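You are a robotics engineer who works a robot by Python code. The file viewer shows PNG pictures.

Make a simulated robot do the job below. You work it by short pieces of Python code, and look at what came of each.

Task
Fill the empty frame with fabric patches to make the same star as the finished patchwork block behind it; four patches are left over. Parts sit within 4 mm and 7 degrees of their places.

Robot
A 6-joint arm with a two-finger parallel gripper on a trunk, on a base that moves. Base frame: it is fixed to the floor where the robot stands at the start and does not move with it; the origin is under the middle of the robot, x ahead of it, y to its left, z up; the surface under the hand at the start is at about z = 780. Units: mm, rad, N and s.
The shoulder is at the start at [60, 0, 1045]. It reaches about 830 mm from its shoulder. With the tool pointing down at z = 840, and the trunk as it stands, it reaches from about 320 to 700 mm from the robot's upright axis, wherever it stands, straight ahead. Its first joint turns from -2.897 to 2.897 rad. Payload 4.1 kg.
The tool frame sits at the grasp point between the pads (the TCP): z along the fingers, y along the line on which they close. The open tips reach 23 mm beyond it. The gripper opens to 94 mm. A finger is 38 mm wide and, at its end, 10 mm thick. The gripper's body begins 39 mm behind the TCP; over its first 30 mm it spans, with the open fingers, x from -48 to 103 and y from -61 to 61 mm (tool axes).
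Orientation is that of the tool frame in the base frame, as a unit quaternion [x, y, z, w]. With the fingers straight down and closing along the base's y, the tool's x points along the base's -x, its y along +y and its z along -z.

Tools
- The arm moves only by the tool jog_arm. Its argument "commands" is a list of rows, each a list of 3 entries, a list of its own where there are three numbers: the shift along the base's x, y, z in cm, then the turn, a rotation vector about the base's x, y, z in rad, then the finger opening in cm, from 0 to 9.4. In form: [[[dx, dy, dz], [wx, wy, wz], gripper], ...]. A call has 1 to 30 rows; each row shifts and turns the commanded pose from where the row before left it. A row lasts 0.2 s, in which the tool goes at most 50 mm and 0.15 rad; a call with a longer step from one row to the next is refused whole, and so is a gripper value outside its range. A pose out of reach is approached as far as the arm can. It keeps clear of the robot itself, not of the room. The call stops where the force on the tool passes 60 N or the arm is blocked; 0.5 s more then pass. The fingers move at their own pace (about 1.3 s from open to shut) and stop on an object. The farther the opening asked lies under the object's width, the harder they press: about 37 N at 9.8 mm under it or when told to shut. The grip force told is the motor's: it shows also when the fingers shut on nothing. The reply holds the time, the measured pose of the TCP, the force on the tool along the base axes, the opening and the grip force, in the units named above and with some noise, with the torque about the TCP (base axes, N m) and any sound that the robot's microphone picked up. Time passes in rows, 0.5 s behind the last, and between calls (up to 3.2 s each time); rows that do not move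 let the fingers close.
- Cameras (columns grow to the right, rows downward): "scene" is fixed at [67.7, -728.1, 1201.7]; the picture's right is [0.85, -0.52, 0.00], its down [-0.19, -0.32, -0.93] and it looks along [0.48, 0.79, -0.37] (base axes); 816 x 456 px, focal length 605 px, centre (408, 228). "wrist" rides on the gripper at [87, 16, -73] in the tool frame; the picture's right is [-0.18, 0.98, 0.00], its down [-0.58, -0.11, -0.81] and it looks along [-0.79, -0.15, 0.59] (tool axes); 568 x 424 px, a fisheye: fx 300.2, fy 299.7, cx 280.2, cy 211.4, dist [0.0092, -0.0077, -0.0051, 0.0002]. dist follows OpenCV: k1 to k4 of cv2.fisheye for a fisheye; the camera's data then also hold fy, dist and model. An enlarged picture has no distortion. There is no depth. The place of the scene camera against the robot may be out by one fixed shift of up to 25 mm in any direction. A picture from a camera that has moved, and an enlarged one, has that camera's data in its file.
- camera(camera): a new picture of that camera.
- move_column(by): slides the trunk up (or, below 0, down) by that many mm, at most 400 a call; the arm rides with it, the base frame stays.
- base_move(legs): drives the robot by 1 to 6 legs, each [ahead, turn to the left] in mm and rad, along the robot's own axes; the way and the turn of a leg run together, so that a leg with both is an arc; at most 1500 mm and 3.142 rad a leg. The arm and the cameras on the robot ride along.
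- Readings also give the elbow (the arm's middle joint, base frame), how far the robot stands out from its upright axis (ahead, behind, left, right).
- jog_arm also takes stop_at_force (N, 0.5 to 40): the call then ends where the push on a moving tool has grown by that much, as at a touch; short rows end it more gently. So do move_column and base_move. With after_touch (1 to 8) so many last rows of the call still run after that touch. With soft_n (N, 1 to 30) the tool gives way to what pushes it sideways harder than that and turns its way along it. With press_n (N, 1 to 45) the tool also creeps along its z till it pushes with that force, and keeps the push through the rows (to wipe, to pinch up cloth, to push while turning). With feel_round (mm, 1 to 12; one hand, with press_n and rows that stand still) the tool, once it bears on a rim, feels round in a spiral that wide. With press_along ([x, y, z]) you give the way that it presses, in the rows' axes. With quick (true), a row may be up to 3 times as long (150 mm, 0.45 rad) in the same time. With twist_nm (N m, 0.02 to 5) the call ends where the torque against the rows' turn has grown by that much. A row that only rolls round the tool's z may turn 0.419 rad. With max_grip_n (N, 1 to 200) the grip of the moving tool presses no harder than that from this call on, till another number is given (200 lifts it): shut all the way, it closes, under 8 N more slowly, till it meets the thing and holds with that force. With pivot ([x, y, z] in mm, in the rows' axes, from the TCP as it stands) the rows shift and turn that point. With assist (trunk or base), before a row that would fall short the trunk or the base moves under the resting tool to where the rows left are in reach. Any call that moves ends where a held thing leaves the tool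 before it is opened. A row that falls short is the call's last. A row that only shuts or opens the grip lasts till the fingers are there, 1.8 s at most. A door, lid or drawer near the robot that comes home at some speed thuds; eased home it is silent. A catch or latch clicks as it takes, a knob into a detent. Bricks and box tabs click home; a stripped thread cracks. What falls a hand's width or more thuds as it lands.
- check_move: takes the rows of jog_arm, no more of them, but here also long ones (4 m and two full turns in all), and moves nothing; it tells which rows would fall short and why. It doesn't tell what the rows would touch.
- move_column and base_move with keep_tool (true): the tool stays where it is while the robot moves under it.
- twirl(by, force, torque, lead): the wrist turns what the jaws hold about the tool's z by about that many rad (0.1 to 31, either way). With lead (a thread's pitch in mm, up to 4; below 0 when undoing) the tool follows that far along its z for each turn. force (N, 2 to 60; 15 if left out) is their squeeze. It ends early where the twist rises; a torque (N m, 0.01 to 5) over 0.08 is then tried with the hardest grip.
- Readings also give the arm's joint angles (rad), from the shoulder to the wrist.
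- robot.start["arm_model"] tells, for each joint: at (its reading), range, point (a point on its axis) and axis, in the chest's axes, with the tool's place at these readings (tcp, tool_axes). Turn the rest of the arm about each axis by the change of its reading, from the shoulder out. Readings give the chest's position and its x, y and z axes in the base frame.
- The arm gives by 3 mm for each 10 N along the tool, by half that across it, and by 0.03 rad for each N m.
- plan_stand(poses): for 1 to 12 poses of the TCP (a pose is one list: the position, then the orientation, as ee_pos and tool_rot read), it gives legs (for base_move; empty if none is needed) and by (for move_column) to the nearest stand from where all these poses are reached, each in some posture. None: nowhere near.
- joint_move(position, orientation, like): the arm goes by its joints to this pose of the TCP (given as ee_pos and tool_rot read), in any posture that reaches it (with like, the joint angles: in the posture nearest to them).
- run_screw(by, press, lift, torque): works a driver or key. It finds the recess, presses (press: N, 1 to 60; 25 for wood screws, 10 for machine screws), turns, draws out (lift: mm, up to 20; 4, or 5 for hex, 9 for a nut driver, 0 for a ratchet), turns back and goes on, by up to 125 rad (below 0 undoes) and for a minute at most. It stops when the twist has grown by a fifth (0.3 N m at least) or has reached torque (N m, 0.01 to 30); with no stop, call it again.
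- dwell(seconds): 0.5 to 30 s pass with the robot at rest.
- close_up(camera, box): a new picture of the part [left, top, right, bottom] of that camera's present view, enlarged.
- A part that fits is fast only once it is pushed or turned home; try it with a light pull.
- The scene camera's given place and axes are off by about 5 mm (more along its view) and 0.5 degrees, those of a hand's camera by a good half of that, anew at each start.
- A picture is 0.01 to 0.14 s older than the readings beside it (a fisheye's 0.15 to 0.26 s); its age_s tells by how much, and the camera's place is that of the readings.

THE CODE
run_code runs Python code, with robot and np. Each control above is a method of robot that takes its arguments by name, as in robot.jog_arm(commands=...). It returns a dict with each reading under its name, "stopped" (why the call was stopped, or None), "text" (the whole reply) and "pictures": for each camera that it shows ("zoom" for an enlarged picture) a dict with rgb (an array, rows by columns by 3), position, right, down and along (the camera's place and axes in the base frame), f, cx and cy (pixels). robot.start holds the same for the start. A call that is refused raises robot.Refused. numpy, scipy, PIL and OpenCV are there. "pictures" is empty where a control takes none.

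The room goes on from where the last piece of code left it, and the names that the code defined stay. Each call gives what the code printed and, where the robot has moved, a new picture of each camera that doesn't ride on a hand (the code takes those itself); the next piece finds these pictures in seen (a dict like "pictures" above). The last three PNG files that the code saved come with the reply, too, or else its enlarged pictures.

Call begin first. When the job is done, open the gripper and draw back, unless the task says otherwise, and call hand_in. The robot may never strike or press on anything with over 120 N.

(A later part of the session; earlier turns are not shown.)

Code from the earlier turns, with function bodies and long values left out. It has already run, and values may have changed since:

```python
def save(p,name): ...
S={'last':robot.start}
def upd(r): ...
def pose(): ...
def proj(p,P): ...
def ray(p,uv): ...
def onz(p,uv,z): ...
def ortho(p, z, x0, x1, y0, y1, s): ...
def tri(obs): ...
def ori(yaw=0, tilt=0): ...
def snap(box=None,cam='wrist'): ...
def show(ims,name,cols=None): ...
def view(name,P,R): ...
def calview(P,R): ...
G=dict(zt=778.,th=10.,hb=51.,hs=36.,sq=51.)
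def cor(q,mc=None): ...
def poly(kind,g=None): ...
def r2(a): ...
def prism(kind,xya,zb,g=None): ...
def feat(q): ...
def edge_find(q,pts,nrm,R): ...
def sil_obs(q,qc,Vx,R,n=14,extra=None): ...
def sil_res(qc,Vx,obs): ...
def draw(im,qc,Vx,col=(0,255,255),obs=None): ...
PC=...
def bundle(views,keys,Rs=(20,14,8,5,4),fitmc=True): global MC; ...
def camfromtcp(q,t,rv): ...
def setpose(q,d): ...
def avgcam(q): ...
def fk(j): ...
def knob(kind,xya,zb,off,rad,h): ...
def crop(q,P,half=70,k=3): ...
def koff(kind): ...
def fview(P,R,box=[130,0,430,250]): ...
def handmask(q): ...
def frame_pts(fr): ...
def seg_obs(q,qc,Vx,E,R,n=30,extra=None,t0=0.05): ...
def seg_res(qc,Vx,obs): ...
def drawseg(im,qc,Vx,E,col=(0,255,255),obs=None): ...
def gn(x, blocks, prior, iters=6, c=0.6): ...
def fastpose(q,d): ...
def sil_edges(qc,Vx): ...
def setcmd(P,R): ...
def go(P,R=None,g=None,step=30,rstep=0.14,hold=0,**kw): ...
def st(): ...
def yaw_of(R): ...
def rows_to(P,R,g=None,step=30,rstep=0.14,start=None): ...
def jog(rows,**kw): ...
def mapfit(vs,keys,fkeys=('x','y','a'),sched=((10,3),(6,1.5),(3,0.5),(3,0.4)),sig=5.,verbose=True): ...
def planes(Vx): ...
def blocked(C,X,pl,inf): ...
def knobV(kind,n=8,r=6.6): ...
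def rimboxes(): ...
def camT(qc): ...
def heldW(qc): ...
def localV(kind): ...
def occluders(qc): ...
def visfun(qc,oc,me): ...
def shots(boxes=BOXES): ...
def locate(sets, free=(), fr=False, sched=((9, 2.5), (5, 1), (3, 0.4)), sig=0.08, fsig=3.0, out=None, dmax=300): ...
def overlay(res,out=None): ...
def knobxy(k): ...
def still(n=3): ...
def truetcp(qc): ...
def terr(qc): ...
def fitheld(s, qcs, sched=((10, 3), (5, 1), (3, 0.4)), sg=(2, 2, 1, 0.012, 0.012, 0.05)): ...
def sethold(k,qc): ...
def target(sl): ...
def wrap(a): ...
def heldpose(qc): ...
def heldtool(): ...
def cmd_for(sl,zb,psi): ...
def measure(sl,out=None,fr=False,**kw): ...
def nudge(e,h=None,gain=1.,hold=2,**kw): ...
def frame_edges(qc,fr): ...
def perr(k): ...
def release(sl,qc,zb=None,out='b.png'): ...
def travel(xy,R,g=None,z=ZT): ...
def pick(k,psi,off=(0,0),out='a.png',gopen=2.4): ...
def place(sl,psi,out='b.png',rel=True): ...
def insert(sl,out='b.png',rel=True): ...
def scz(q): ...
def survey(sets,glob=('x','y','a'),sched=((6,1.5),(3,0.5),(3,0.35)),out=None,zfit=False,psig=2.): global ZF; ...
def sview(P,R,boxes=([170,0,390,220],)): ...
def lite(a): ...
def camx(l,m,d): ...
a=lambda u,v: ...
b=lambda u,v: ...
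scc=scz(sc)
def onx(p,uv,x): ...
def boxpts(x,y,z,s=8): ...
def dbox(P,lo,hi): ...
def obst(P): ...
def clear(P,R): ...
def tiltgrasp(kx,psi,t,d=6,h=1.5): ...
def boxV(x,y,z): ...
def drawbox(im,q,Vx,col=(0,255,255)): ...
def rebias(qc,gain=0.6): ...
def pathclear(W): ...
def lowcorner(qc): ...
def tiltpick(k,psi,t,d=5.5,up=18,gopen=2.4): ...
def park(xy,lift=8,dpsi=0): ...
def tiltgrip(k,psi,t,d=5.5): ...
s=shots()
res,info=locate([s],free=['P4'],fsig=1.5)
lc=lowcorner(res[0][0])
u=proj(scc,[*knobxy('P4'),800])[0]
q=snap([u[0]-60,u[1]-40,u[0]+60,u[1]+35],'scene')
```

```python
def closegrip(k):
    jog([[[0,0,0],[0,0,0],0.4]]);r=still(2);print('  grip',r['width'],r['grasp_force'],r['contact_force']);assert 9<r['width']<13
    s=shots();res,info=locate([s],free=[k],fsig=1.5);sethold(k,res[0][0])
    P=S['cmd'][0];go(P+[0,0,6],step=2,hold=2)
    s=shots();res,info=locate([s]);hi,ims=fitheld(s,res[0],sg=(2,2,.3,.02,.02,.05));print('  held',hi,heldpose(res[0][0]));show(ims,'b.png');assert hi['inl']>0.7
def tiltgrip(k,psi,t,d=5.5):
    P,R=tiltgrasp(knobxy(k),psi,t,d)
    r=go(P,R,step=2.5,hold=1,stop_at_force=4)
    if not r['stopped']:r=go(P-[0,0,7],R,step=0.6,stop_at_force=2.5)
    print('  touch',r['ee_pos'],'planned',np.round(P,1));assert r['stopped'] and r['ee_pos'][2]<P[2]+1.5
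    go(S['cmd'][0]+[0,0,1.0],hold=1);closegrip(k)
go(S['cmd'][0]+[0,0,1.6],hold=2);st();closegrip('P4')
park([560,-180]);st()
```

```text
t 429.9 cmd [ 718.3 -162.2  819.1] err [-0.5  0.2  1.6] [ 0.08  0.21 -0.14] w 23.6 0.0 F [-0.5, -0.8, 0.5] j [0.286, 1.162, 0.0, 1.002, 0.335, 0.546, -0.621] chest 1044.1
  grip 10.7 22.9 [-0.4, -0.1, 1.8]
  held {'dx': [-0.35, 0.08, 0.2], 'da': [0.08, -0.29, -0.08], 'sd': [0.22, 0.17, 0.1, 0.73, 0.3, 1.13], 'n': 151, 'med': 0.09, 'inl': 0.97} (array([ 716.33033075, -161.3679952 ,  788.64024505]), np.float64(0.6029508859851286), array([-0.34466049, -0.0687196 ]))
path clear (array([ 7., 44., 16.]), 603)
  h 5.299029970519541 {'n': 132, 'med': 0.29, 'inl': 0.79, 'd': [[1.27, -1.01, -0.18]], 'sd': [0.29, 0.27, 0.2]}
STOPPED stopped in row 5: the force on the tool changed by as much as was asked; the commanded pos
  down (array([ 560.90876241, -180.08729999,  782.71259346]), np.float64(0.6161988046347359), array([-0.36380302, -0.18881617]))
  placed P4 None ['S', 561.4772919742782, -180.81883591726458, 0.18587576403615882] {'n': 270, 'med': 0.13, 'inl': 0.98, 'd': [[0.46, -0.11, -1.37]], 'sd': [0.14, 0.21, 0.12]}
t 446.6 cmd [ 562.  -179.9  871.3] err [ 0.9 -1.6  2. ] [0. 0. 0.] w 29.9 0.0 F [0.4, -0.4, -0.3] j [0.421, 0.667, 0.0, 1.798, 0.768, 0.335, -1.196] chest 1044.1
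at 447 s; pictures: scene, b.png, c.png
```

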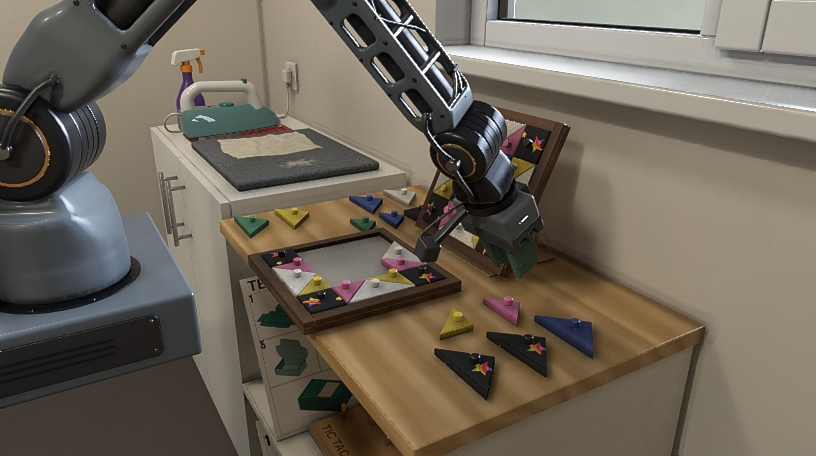

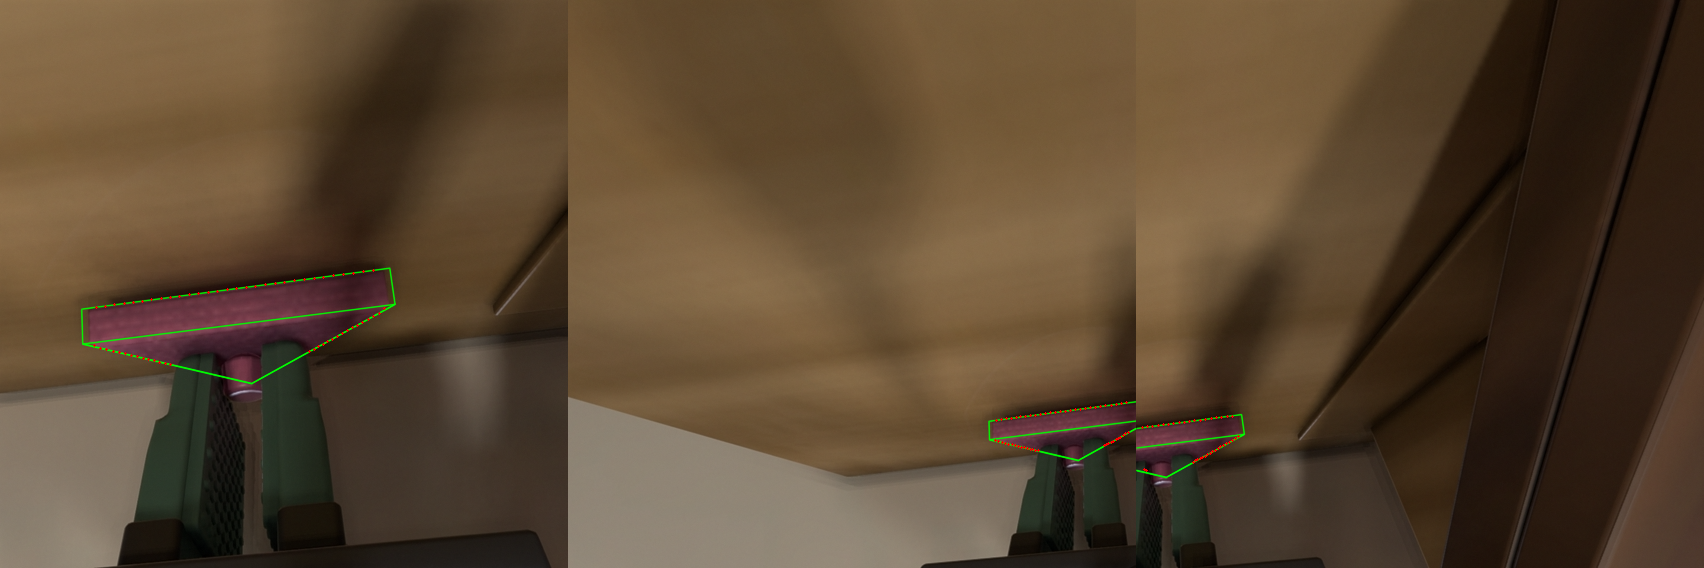

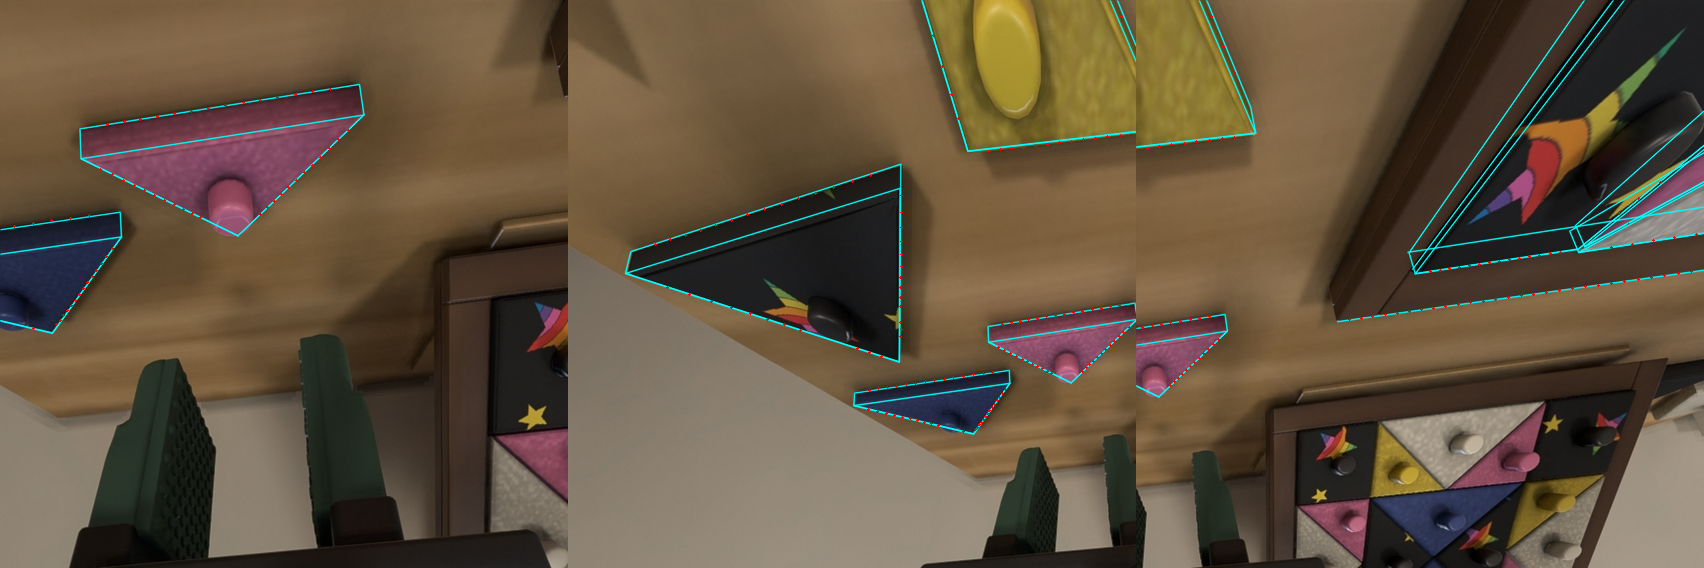

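```python
go([500,-180,900],ori(0));go([500,290,900],ori(0));st()
tiltpick('W4',0,26);tiltgrip('W4',0,26);park([525,297],lift=34)
tiltpick('Q4',-55,26)
```

```text
t 451.5 cmd [500. 290. 900.] err [0.5 1.1 0.6] [-0.23  0.   -0.  ] w 29.9 0.1 F [-0.3, 1.0, -0.2] j [-0.586, 0.738, 0.0, 1.48, -0.003, 0.923, 0.592] chest 1044.1
path clear (array([99., 61., 52.]), 626)
  W4 [679.9 297.7   1.1] {'n': 339, 'med': 0.14, 'inl': 0.93, 'd': [[0.95, -0.02, -1.14]], 'sd': [0.2, 0.24, 0.13]}
  (array([ 0.53, -0.84, -0.19]), array([-0.01,  0.09,  0.11])) {'n': 243, 'med': 0.1, 'inl': 0.9, 'd': [[0.56, -0.97, -0.96]], 'sd': [0.19, 0.21, 0.14]} [679.4 297.8   1.4]
t 459.1 cmd [686.1 297.1 836.1] err [0.8 0.9 1.7] [-0.03  0.12  0.11] w 23.6 0.1 F [0.0, -0.4, 0.5] j [-0.497, 1.229, 0.0, 0.808, -0.318, 0.726, 0.693] chest 1044.1
STOPPED stopped in row 8: the force on the tool changed by as much as was asked; the commanded pos
  touch [684.3, 298.6, 821.1] planned [685.1 297.9 822.3]
  grip 10.4 24.4 [-0.2, -0.5, 0.8]
  held {'dx': [-3.52, 0.38, 2.05], 'da': [-3.21, -0.87, -3.97], 'sd': [0.24, 0.37, 0.14, 0.84, 0.22, 1.06], 'n': 147, 'med': 0.16, 'inl': 0.97} (array([682.48712315, 298.78343591, 788.16766339]), np.float64(-2.4132073158273153), array([-0.77003477,  3.26908601]))
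path clear (array([99., 60., 53.]), 625)
  h 3.8817873937376817 {'n': 231, 'med': 0.29, 'inl': 0.8, 'd': [[0.77, 0.6, -0.41]], 'sd': [0.23, 0.23, 0.06]}
STOPPED stopped in row 5: the force on the tool changed by as much as was asked; the commanded pos
  down (array([525.05881758, 296.87931965, 781.62160204]), np.float64(-2.362168576829829), array([-0.79581393,  3.39440335]))
  placed W4 None ['B', 522.3397168189085, 295.28569578621443, 1.585871414404006] {'n': 356, 'med': 0.11, 'inl': 0.93, 'd': [[0.81, -0.41, -0.32]], 'sd': [0.19, 0.22, 0.14]}
path clear (array([15., 52., 58.]), 616)
  Q4 [660.4 193.8   3.5] {'n': 473, 'med': 0.19, 'inl': 0.82, 'd': [[-0.04, -0.03, -0.01]], 'sd': [0.21, 0.17, 0.11]}
  (array([ 0.72,  0.19, -0.28]), array([0.15, 0.05, 0.15])) {'n': 280, 'med': 0.13, 'inl': 0.92, 'd': [[-0.4, -0.92, -0.47]], 'sd': [0.22, 0.19, 0.12]} [660.4 193.7   3.4]
t 489.3 cmd [661.9 192.6 836.1] err [0.3 0.6 0.7] [ 0.05 -0.06  0.15] w 24.0 0.1 F [0.6, 0.5, -0.7] j [-0.429, 1.18, 0.0, 0.908, -0.524, 1.031, 1.655] chest 1044.1
at 489 s; pictures: scene, b.png, c.png, a.png
```

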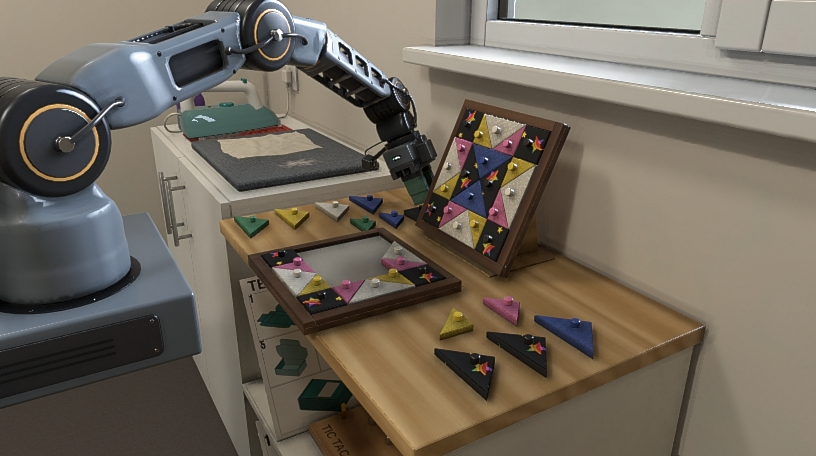

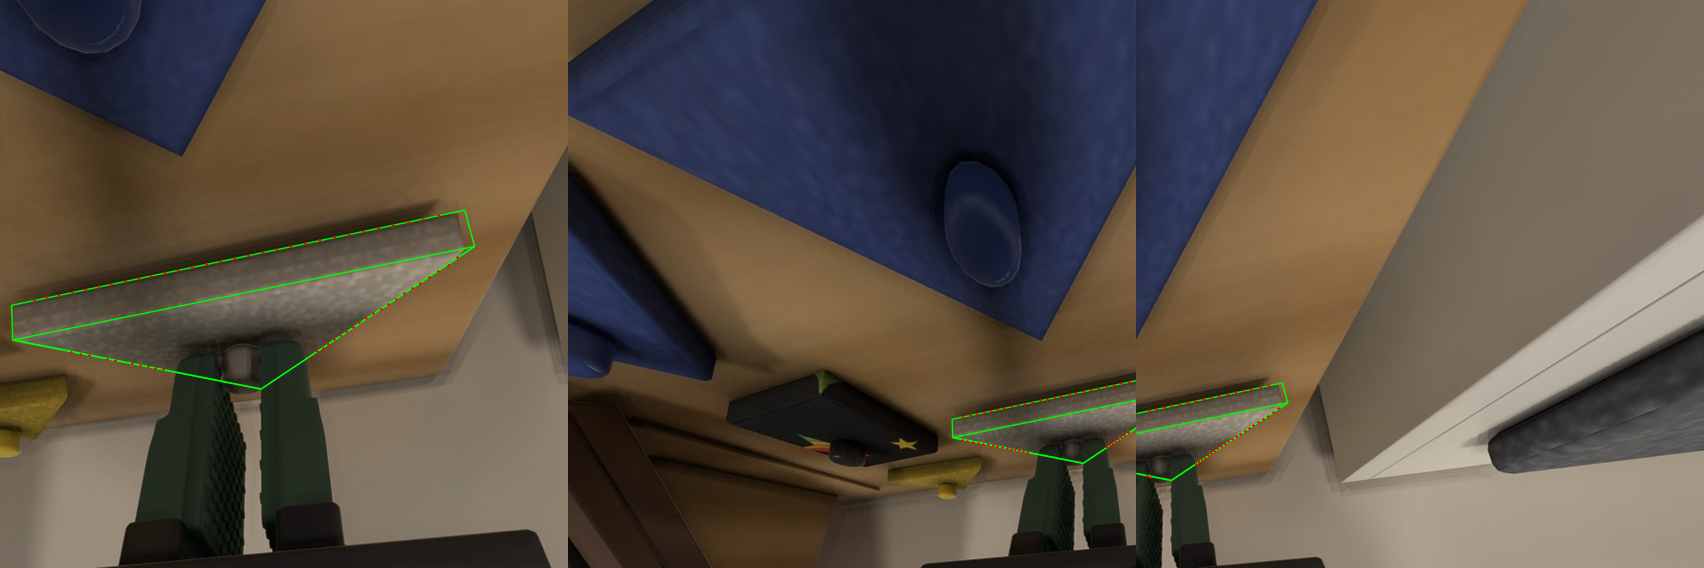

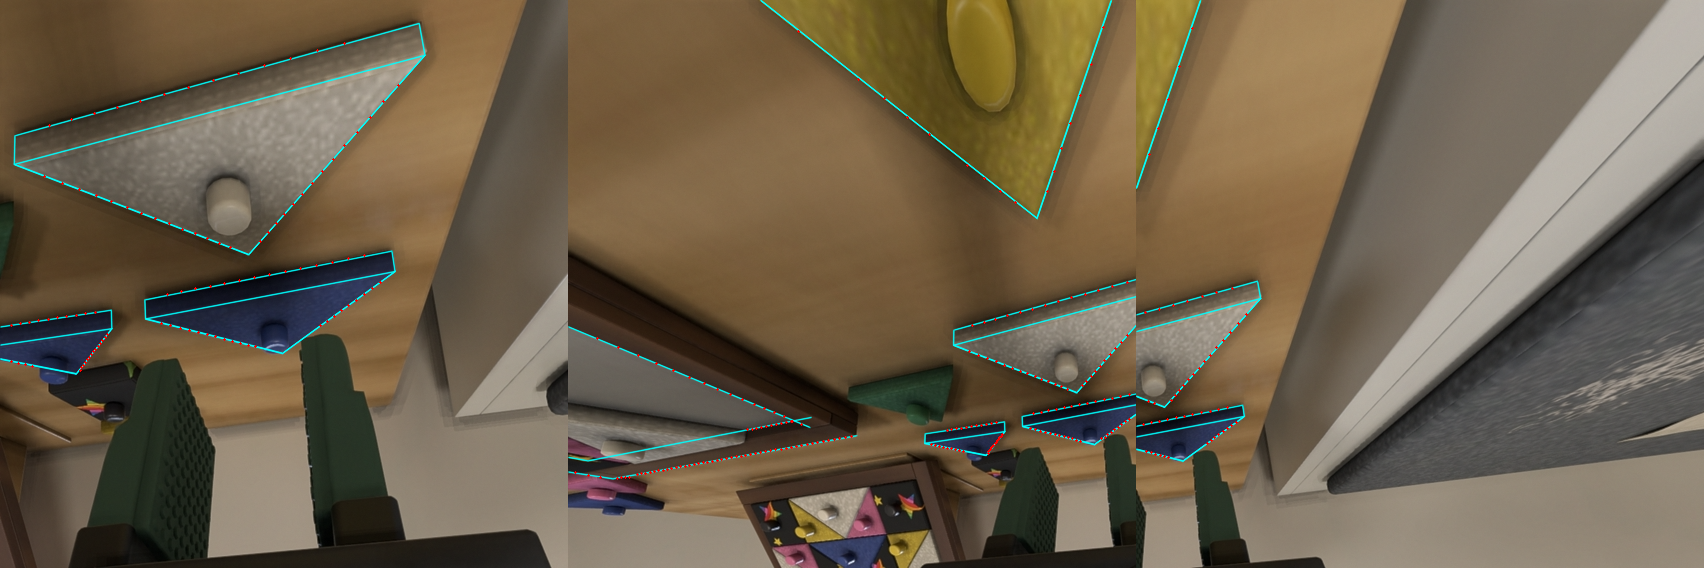

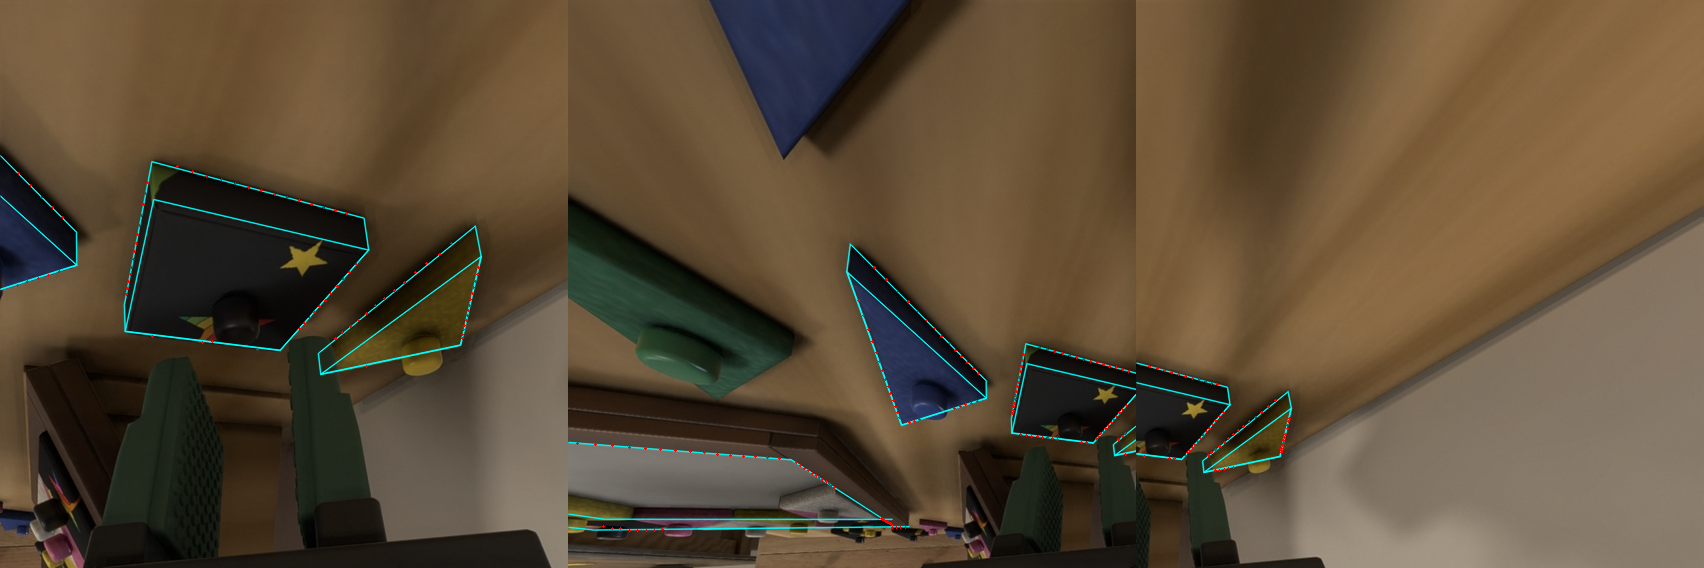

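```python
tiltgrip('Q4',-55,26);park([470,200],lift=34)
go([480,220,900],ori(-30));
tiltpick('Y4',-3,30,d=7,up=16)
```

```text
STOPPED stopped in row 7: the force on the tool changed by as much as was asked; the commanded pos
  touch [661.3, 193.1, 820.3] planned [661.3 192.3 822.3]
  grip 11.0 22.9 [-0.5, -0.6, -1.4]
  held {'dx': [-0.08, -0.08, 0.28], 'da': [-0.71, 0.13, -0.16], 'sd': [0.04, 0.11, 0.06, 0.12, 0.1, 0.08], 'n': 204, 'med': 0.13, 'inl': 0.96} (array([659.80884478, 193.20560159, 787.79919782]), np.float64(3.1701842205294892), array([0.02667107, 0.66822052]))
path clear (array([16., 51., 59.]), 615)
  h 3.213276342404356 {'n': 326, 'med': 0.34, 'inl': 0.71, 'd': [[0.45, -0.37, 0.37]], 'sd': [0.24, 0.17, 0.11]}
  down (array([468.38661813, 198.2052282 , 781.71583162]), np.float64(3.1621251475296455), array([0.04843749, 0.75621988]))
  placed Q4 None ['Q', 468.4421994259446, 197.89544244792765, 3.5106810945366895] {'n': 600, 'med': 0.17, 'inl': 0.93, 'd': [[0.29, -0.02, 0.3]], 'sd': [0.18, 0.09, 0.09]}
path clear (array([ 9., 39.,  8.]), 614)
  Y4 [724.6 194.8  -1.2] {'n': 156, 'med': 0.13, 'inl': 0.97, 'd': [[-0.7, -0.32, 0.4]], 'sd': [0.24, 0.25, 0.11]}
  (array([ 0.35, -0.4 , -2.42]), array([-0.  ,  0.07, -0.17])) {'n': 88, 'med': 0.1, 'inl': 0.98, 'd': [[0.11, 0.05, -2.73]], 'sd': [0.54, 0.54, 0.17]} [721.4 193.2  -0.9]
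t 522.4 cmd [725.9 194.5 832.8] err [-0.6 -0.1  3.1] [-0.   -0.02 -0.08] w 23.6 0.0 F [-0.4, -0.4, 0.4] j [-0.333, 1.182, 0.0, 0.925, -0.358, 0.571, 0.646] chest 1044.1
at 522 s; pictures: scene, b.png, c.png, a.png
```

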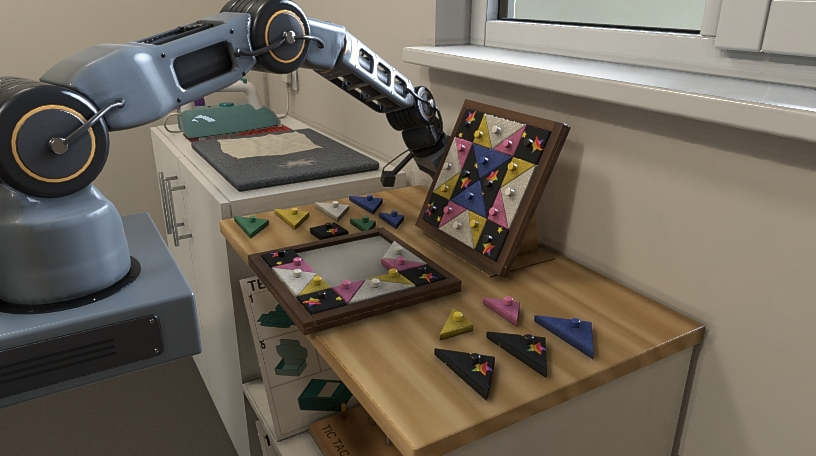

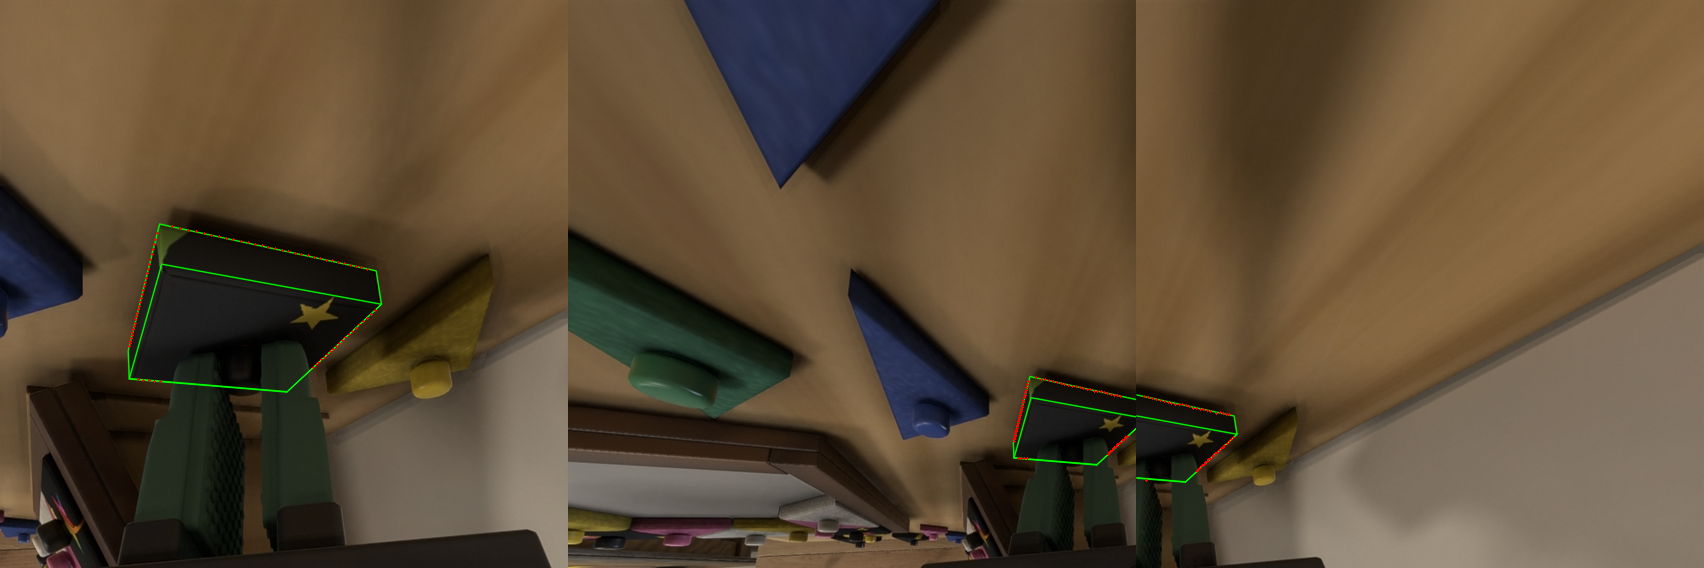

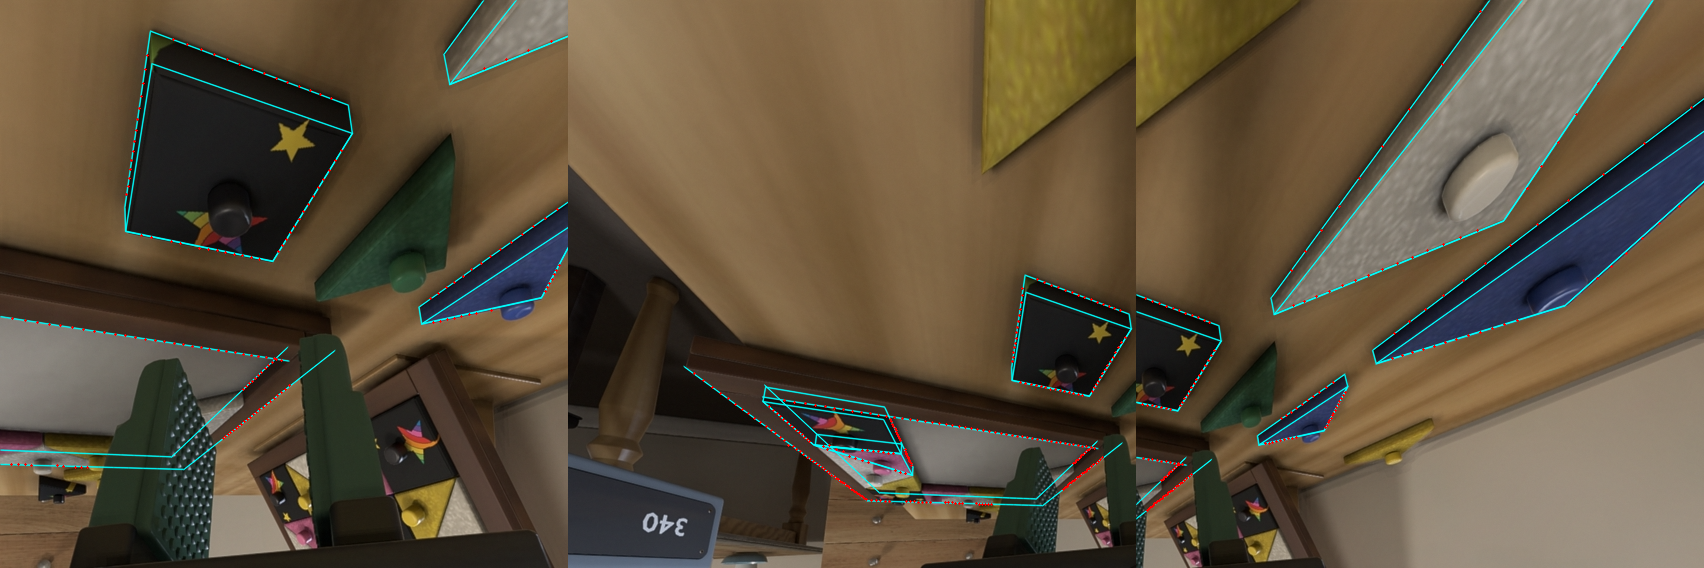

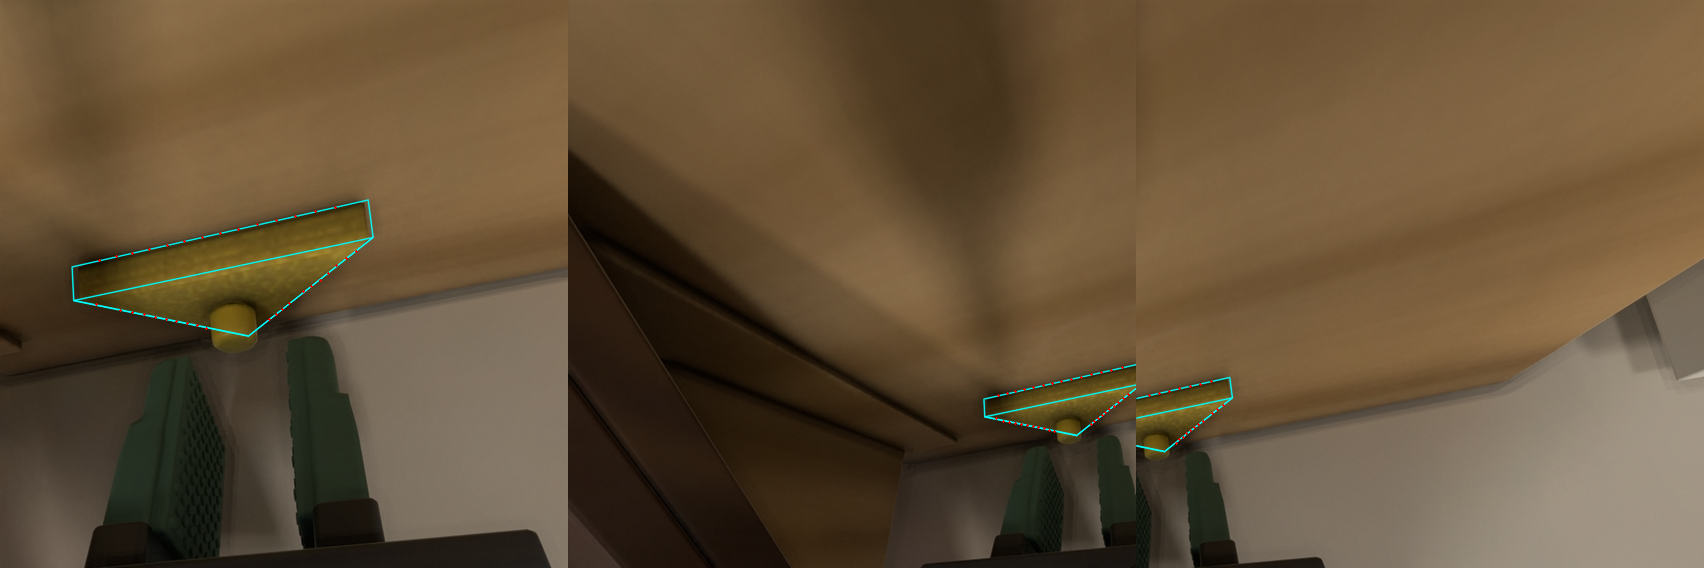

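```python
tiltgrip('Y4',-3,30,d=4.5);park([400,200],lift=34,dpsi=-45);st()
```

```text
STOPPED stopped in row 11: the force on the tool changed by as much as was asked; the commanded po
  touch [725.3, 191.7, 820.7] planned [724.9 193.2 822.7]
  grip 10.2 22.7 [-0.5, 0.0, 1.5]
  held {'dx': [-0.28, -0.26, 0.37], 'da': [-1.23, -0.05, -1.97], 'sd': [0.33, 0.17, 0.14, 0.72, 0.33, 1.18], 'n': 142, 'med': 0.12, 'inl': 0.92} (array([723.07942573, 193.66206352, 789.31929463]), np.float64(-3.7668702578026543), array([-0.03645368,  1.19110383]))
path clear (array([ 6., 37.,  9.]), 612)
  h 4.738606610367015 {'n': 372, 'med': 0.31, 'inl': 0.71, 'd': [[1.0, -0.05, 0.21]], 'sd': [0.17, 0.2, 0.13]}
STOPPED stopped in row 4: the force on the tool changed by as much as was asked; the commanded pos
  down (array([399.89077993, 201.29498129, 783.01262597]), np.float64(-48.60105464305302), array([0.97279967, 1.08974279]))
  placed Y4 None ['S', 399.71332231510024, 204.21275159350895, -45.92875962168091] {'n': 582, 'med': 0.17, 'inl': 0.9, 'd': [[-0.12, 0.21, -1.18]], 'sd': [0.14, 0.12, 0.1]}
t 551.6 cmd [399.  200.2 871.3] err [ 2.  -0.1  0.5] [0. 0. 0.] w 30.5 0.1 F [-0.1, 0.6, -0.4] j [-0.761, 0.52, 0.0, 2.098, -0.846, 0.737, 2.299] chest 1044.1
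at 552 s; pictures: scene, b.png, c.png
```

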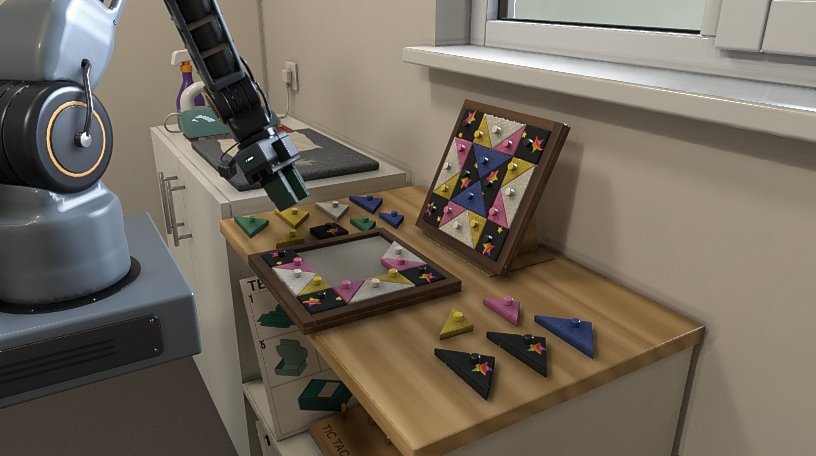

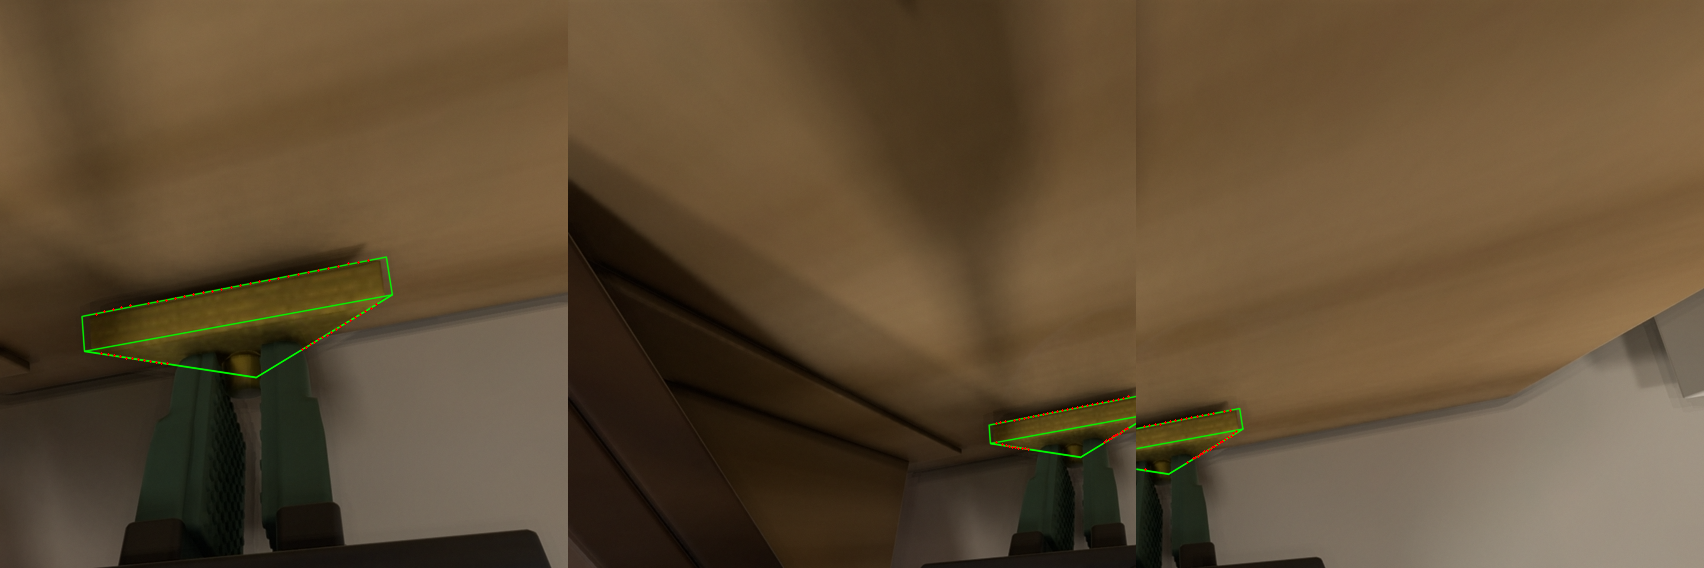

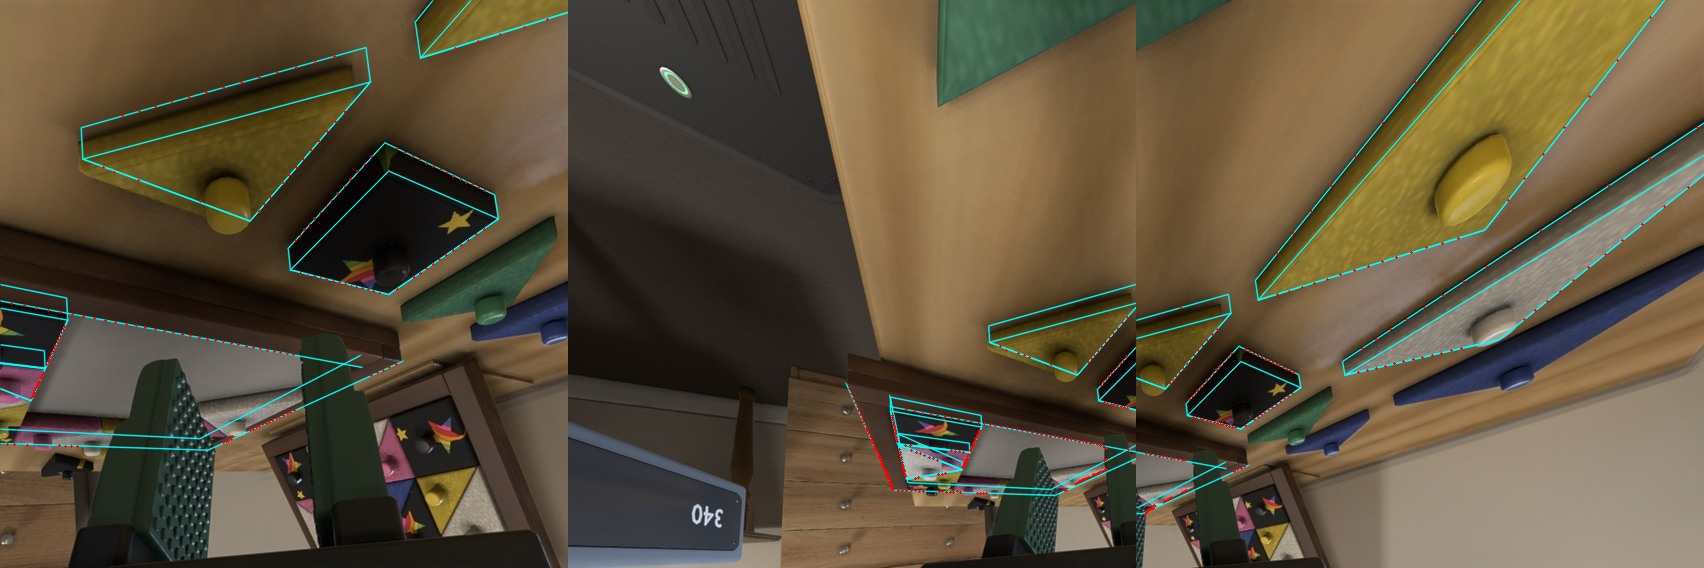

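```python
PC['Y4'][1]+=2.5;PC['Y4'][2]-=4.5
go([420,200,920],ori(-20));
bx=([150,0,410,230],)
SV=[sview([440,240,940],ori(0,0.4),bx),sview([400,60,930],ori(0,0.4),bx),sview([490,60,930],ori(0,0.3),bx),sview([450,20,940],ori(-90,0.3),bx),sview([430,10,940],ori(90,0.3),bx),sview([400,-40,930],ori(0,0.4),bx),sview([490,-40,930],ori(0,0.3),bx),sview([510,-200,940],ori(0,0.3),bx)]
for k,sv in [('Y4',0),('Q4',0),('W4',0),('Y1',7),('P4',7),('B1',7)]:locate([SV[sv]],free=[k],dmax=400)
res=survey(SV,out='a.png')
```

```text
{'x': 424.53, 'y': 19.33, 'a': -0.63, 'hi': 104.38, 'ho': 120.28, 'zr': 799.46, 'zf': 792.22, 'zb': 783.58} ZF 793.12 med 0.16 inl 0.85
[[0.3, 0.2, 0.1], [0.3, 0.1, 0.3], [-0.8, 0.3, -0.2], [0.3, 0.4, 0.4], [-0.5, -0.5, 0.5], [-0.5, 0.8, -0.4], [-0.4, -0.5, 0.1], [0.1, 0.0, 0.4]]
{'Q1:Qright': [-0.12, -0.12, 0.29], 'Q3:Qnear': [-0.28, -0.31, -0.05], 'W1:Wnear': [0.13, -0.19, -0.02], 'P1:Pnear': [-0.67, 0.21, 0.24], 'Y2:Ynear': [0.19, 0.1, 0.48], 'W2:Wright': [0.13, -0.18, 0.12], 'P2:Pright': [-0.36, 0.3, -0.35], 'Q2:Qfar': [-0.12, 0.14, -0.33], 'Y3:Yright': [-0.24, 0.23, 0.7], 'W3:Wfar': [0.13, -0.96, 0.27], 'P3:Pfar': [-0.49, 0.25, -0.07]}
at 573 s; pictures: scene, a.png
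```

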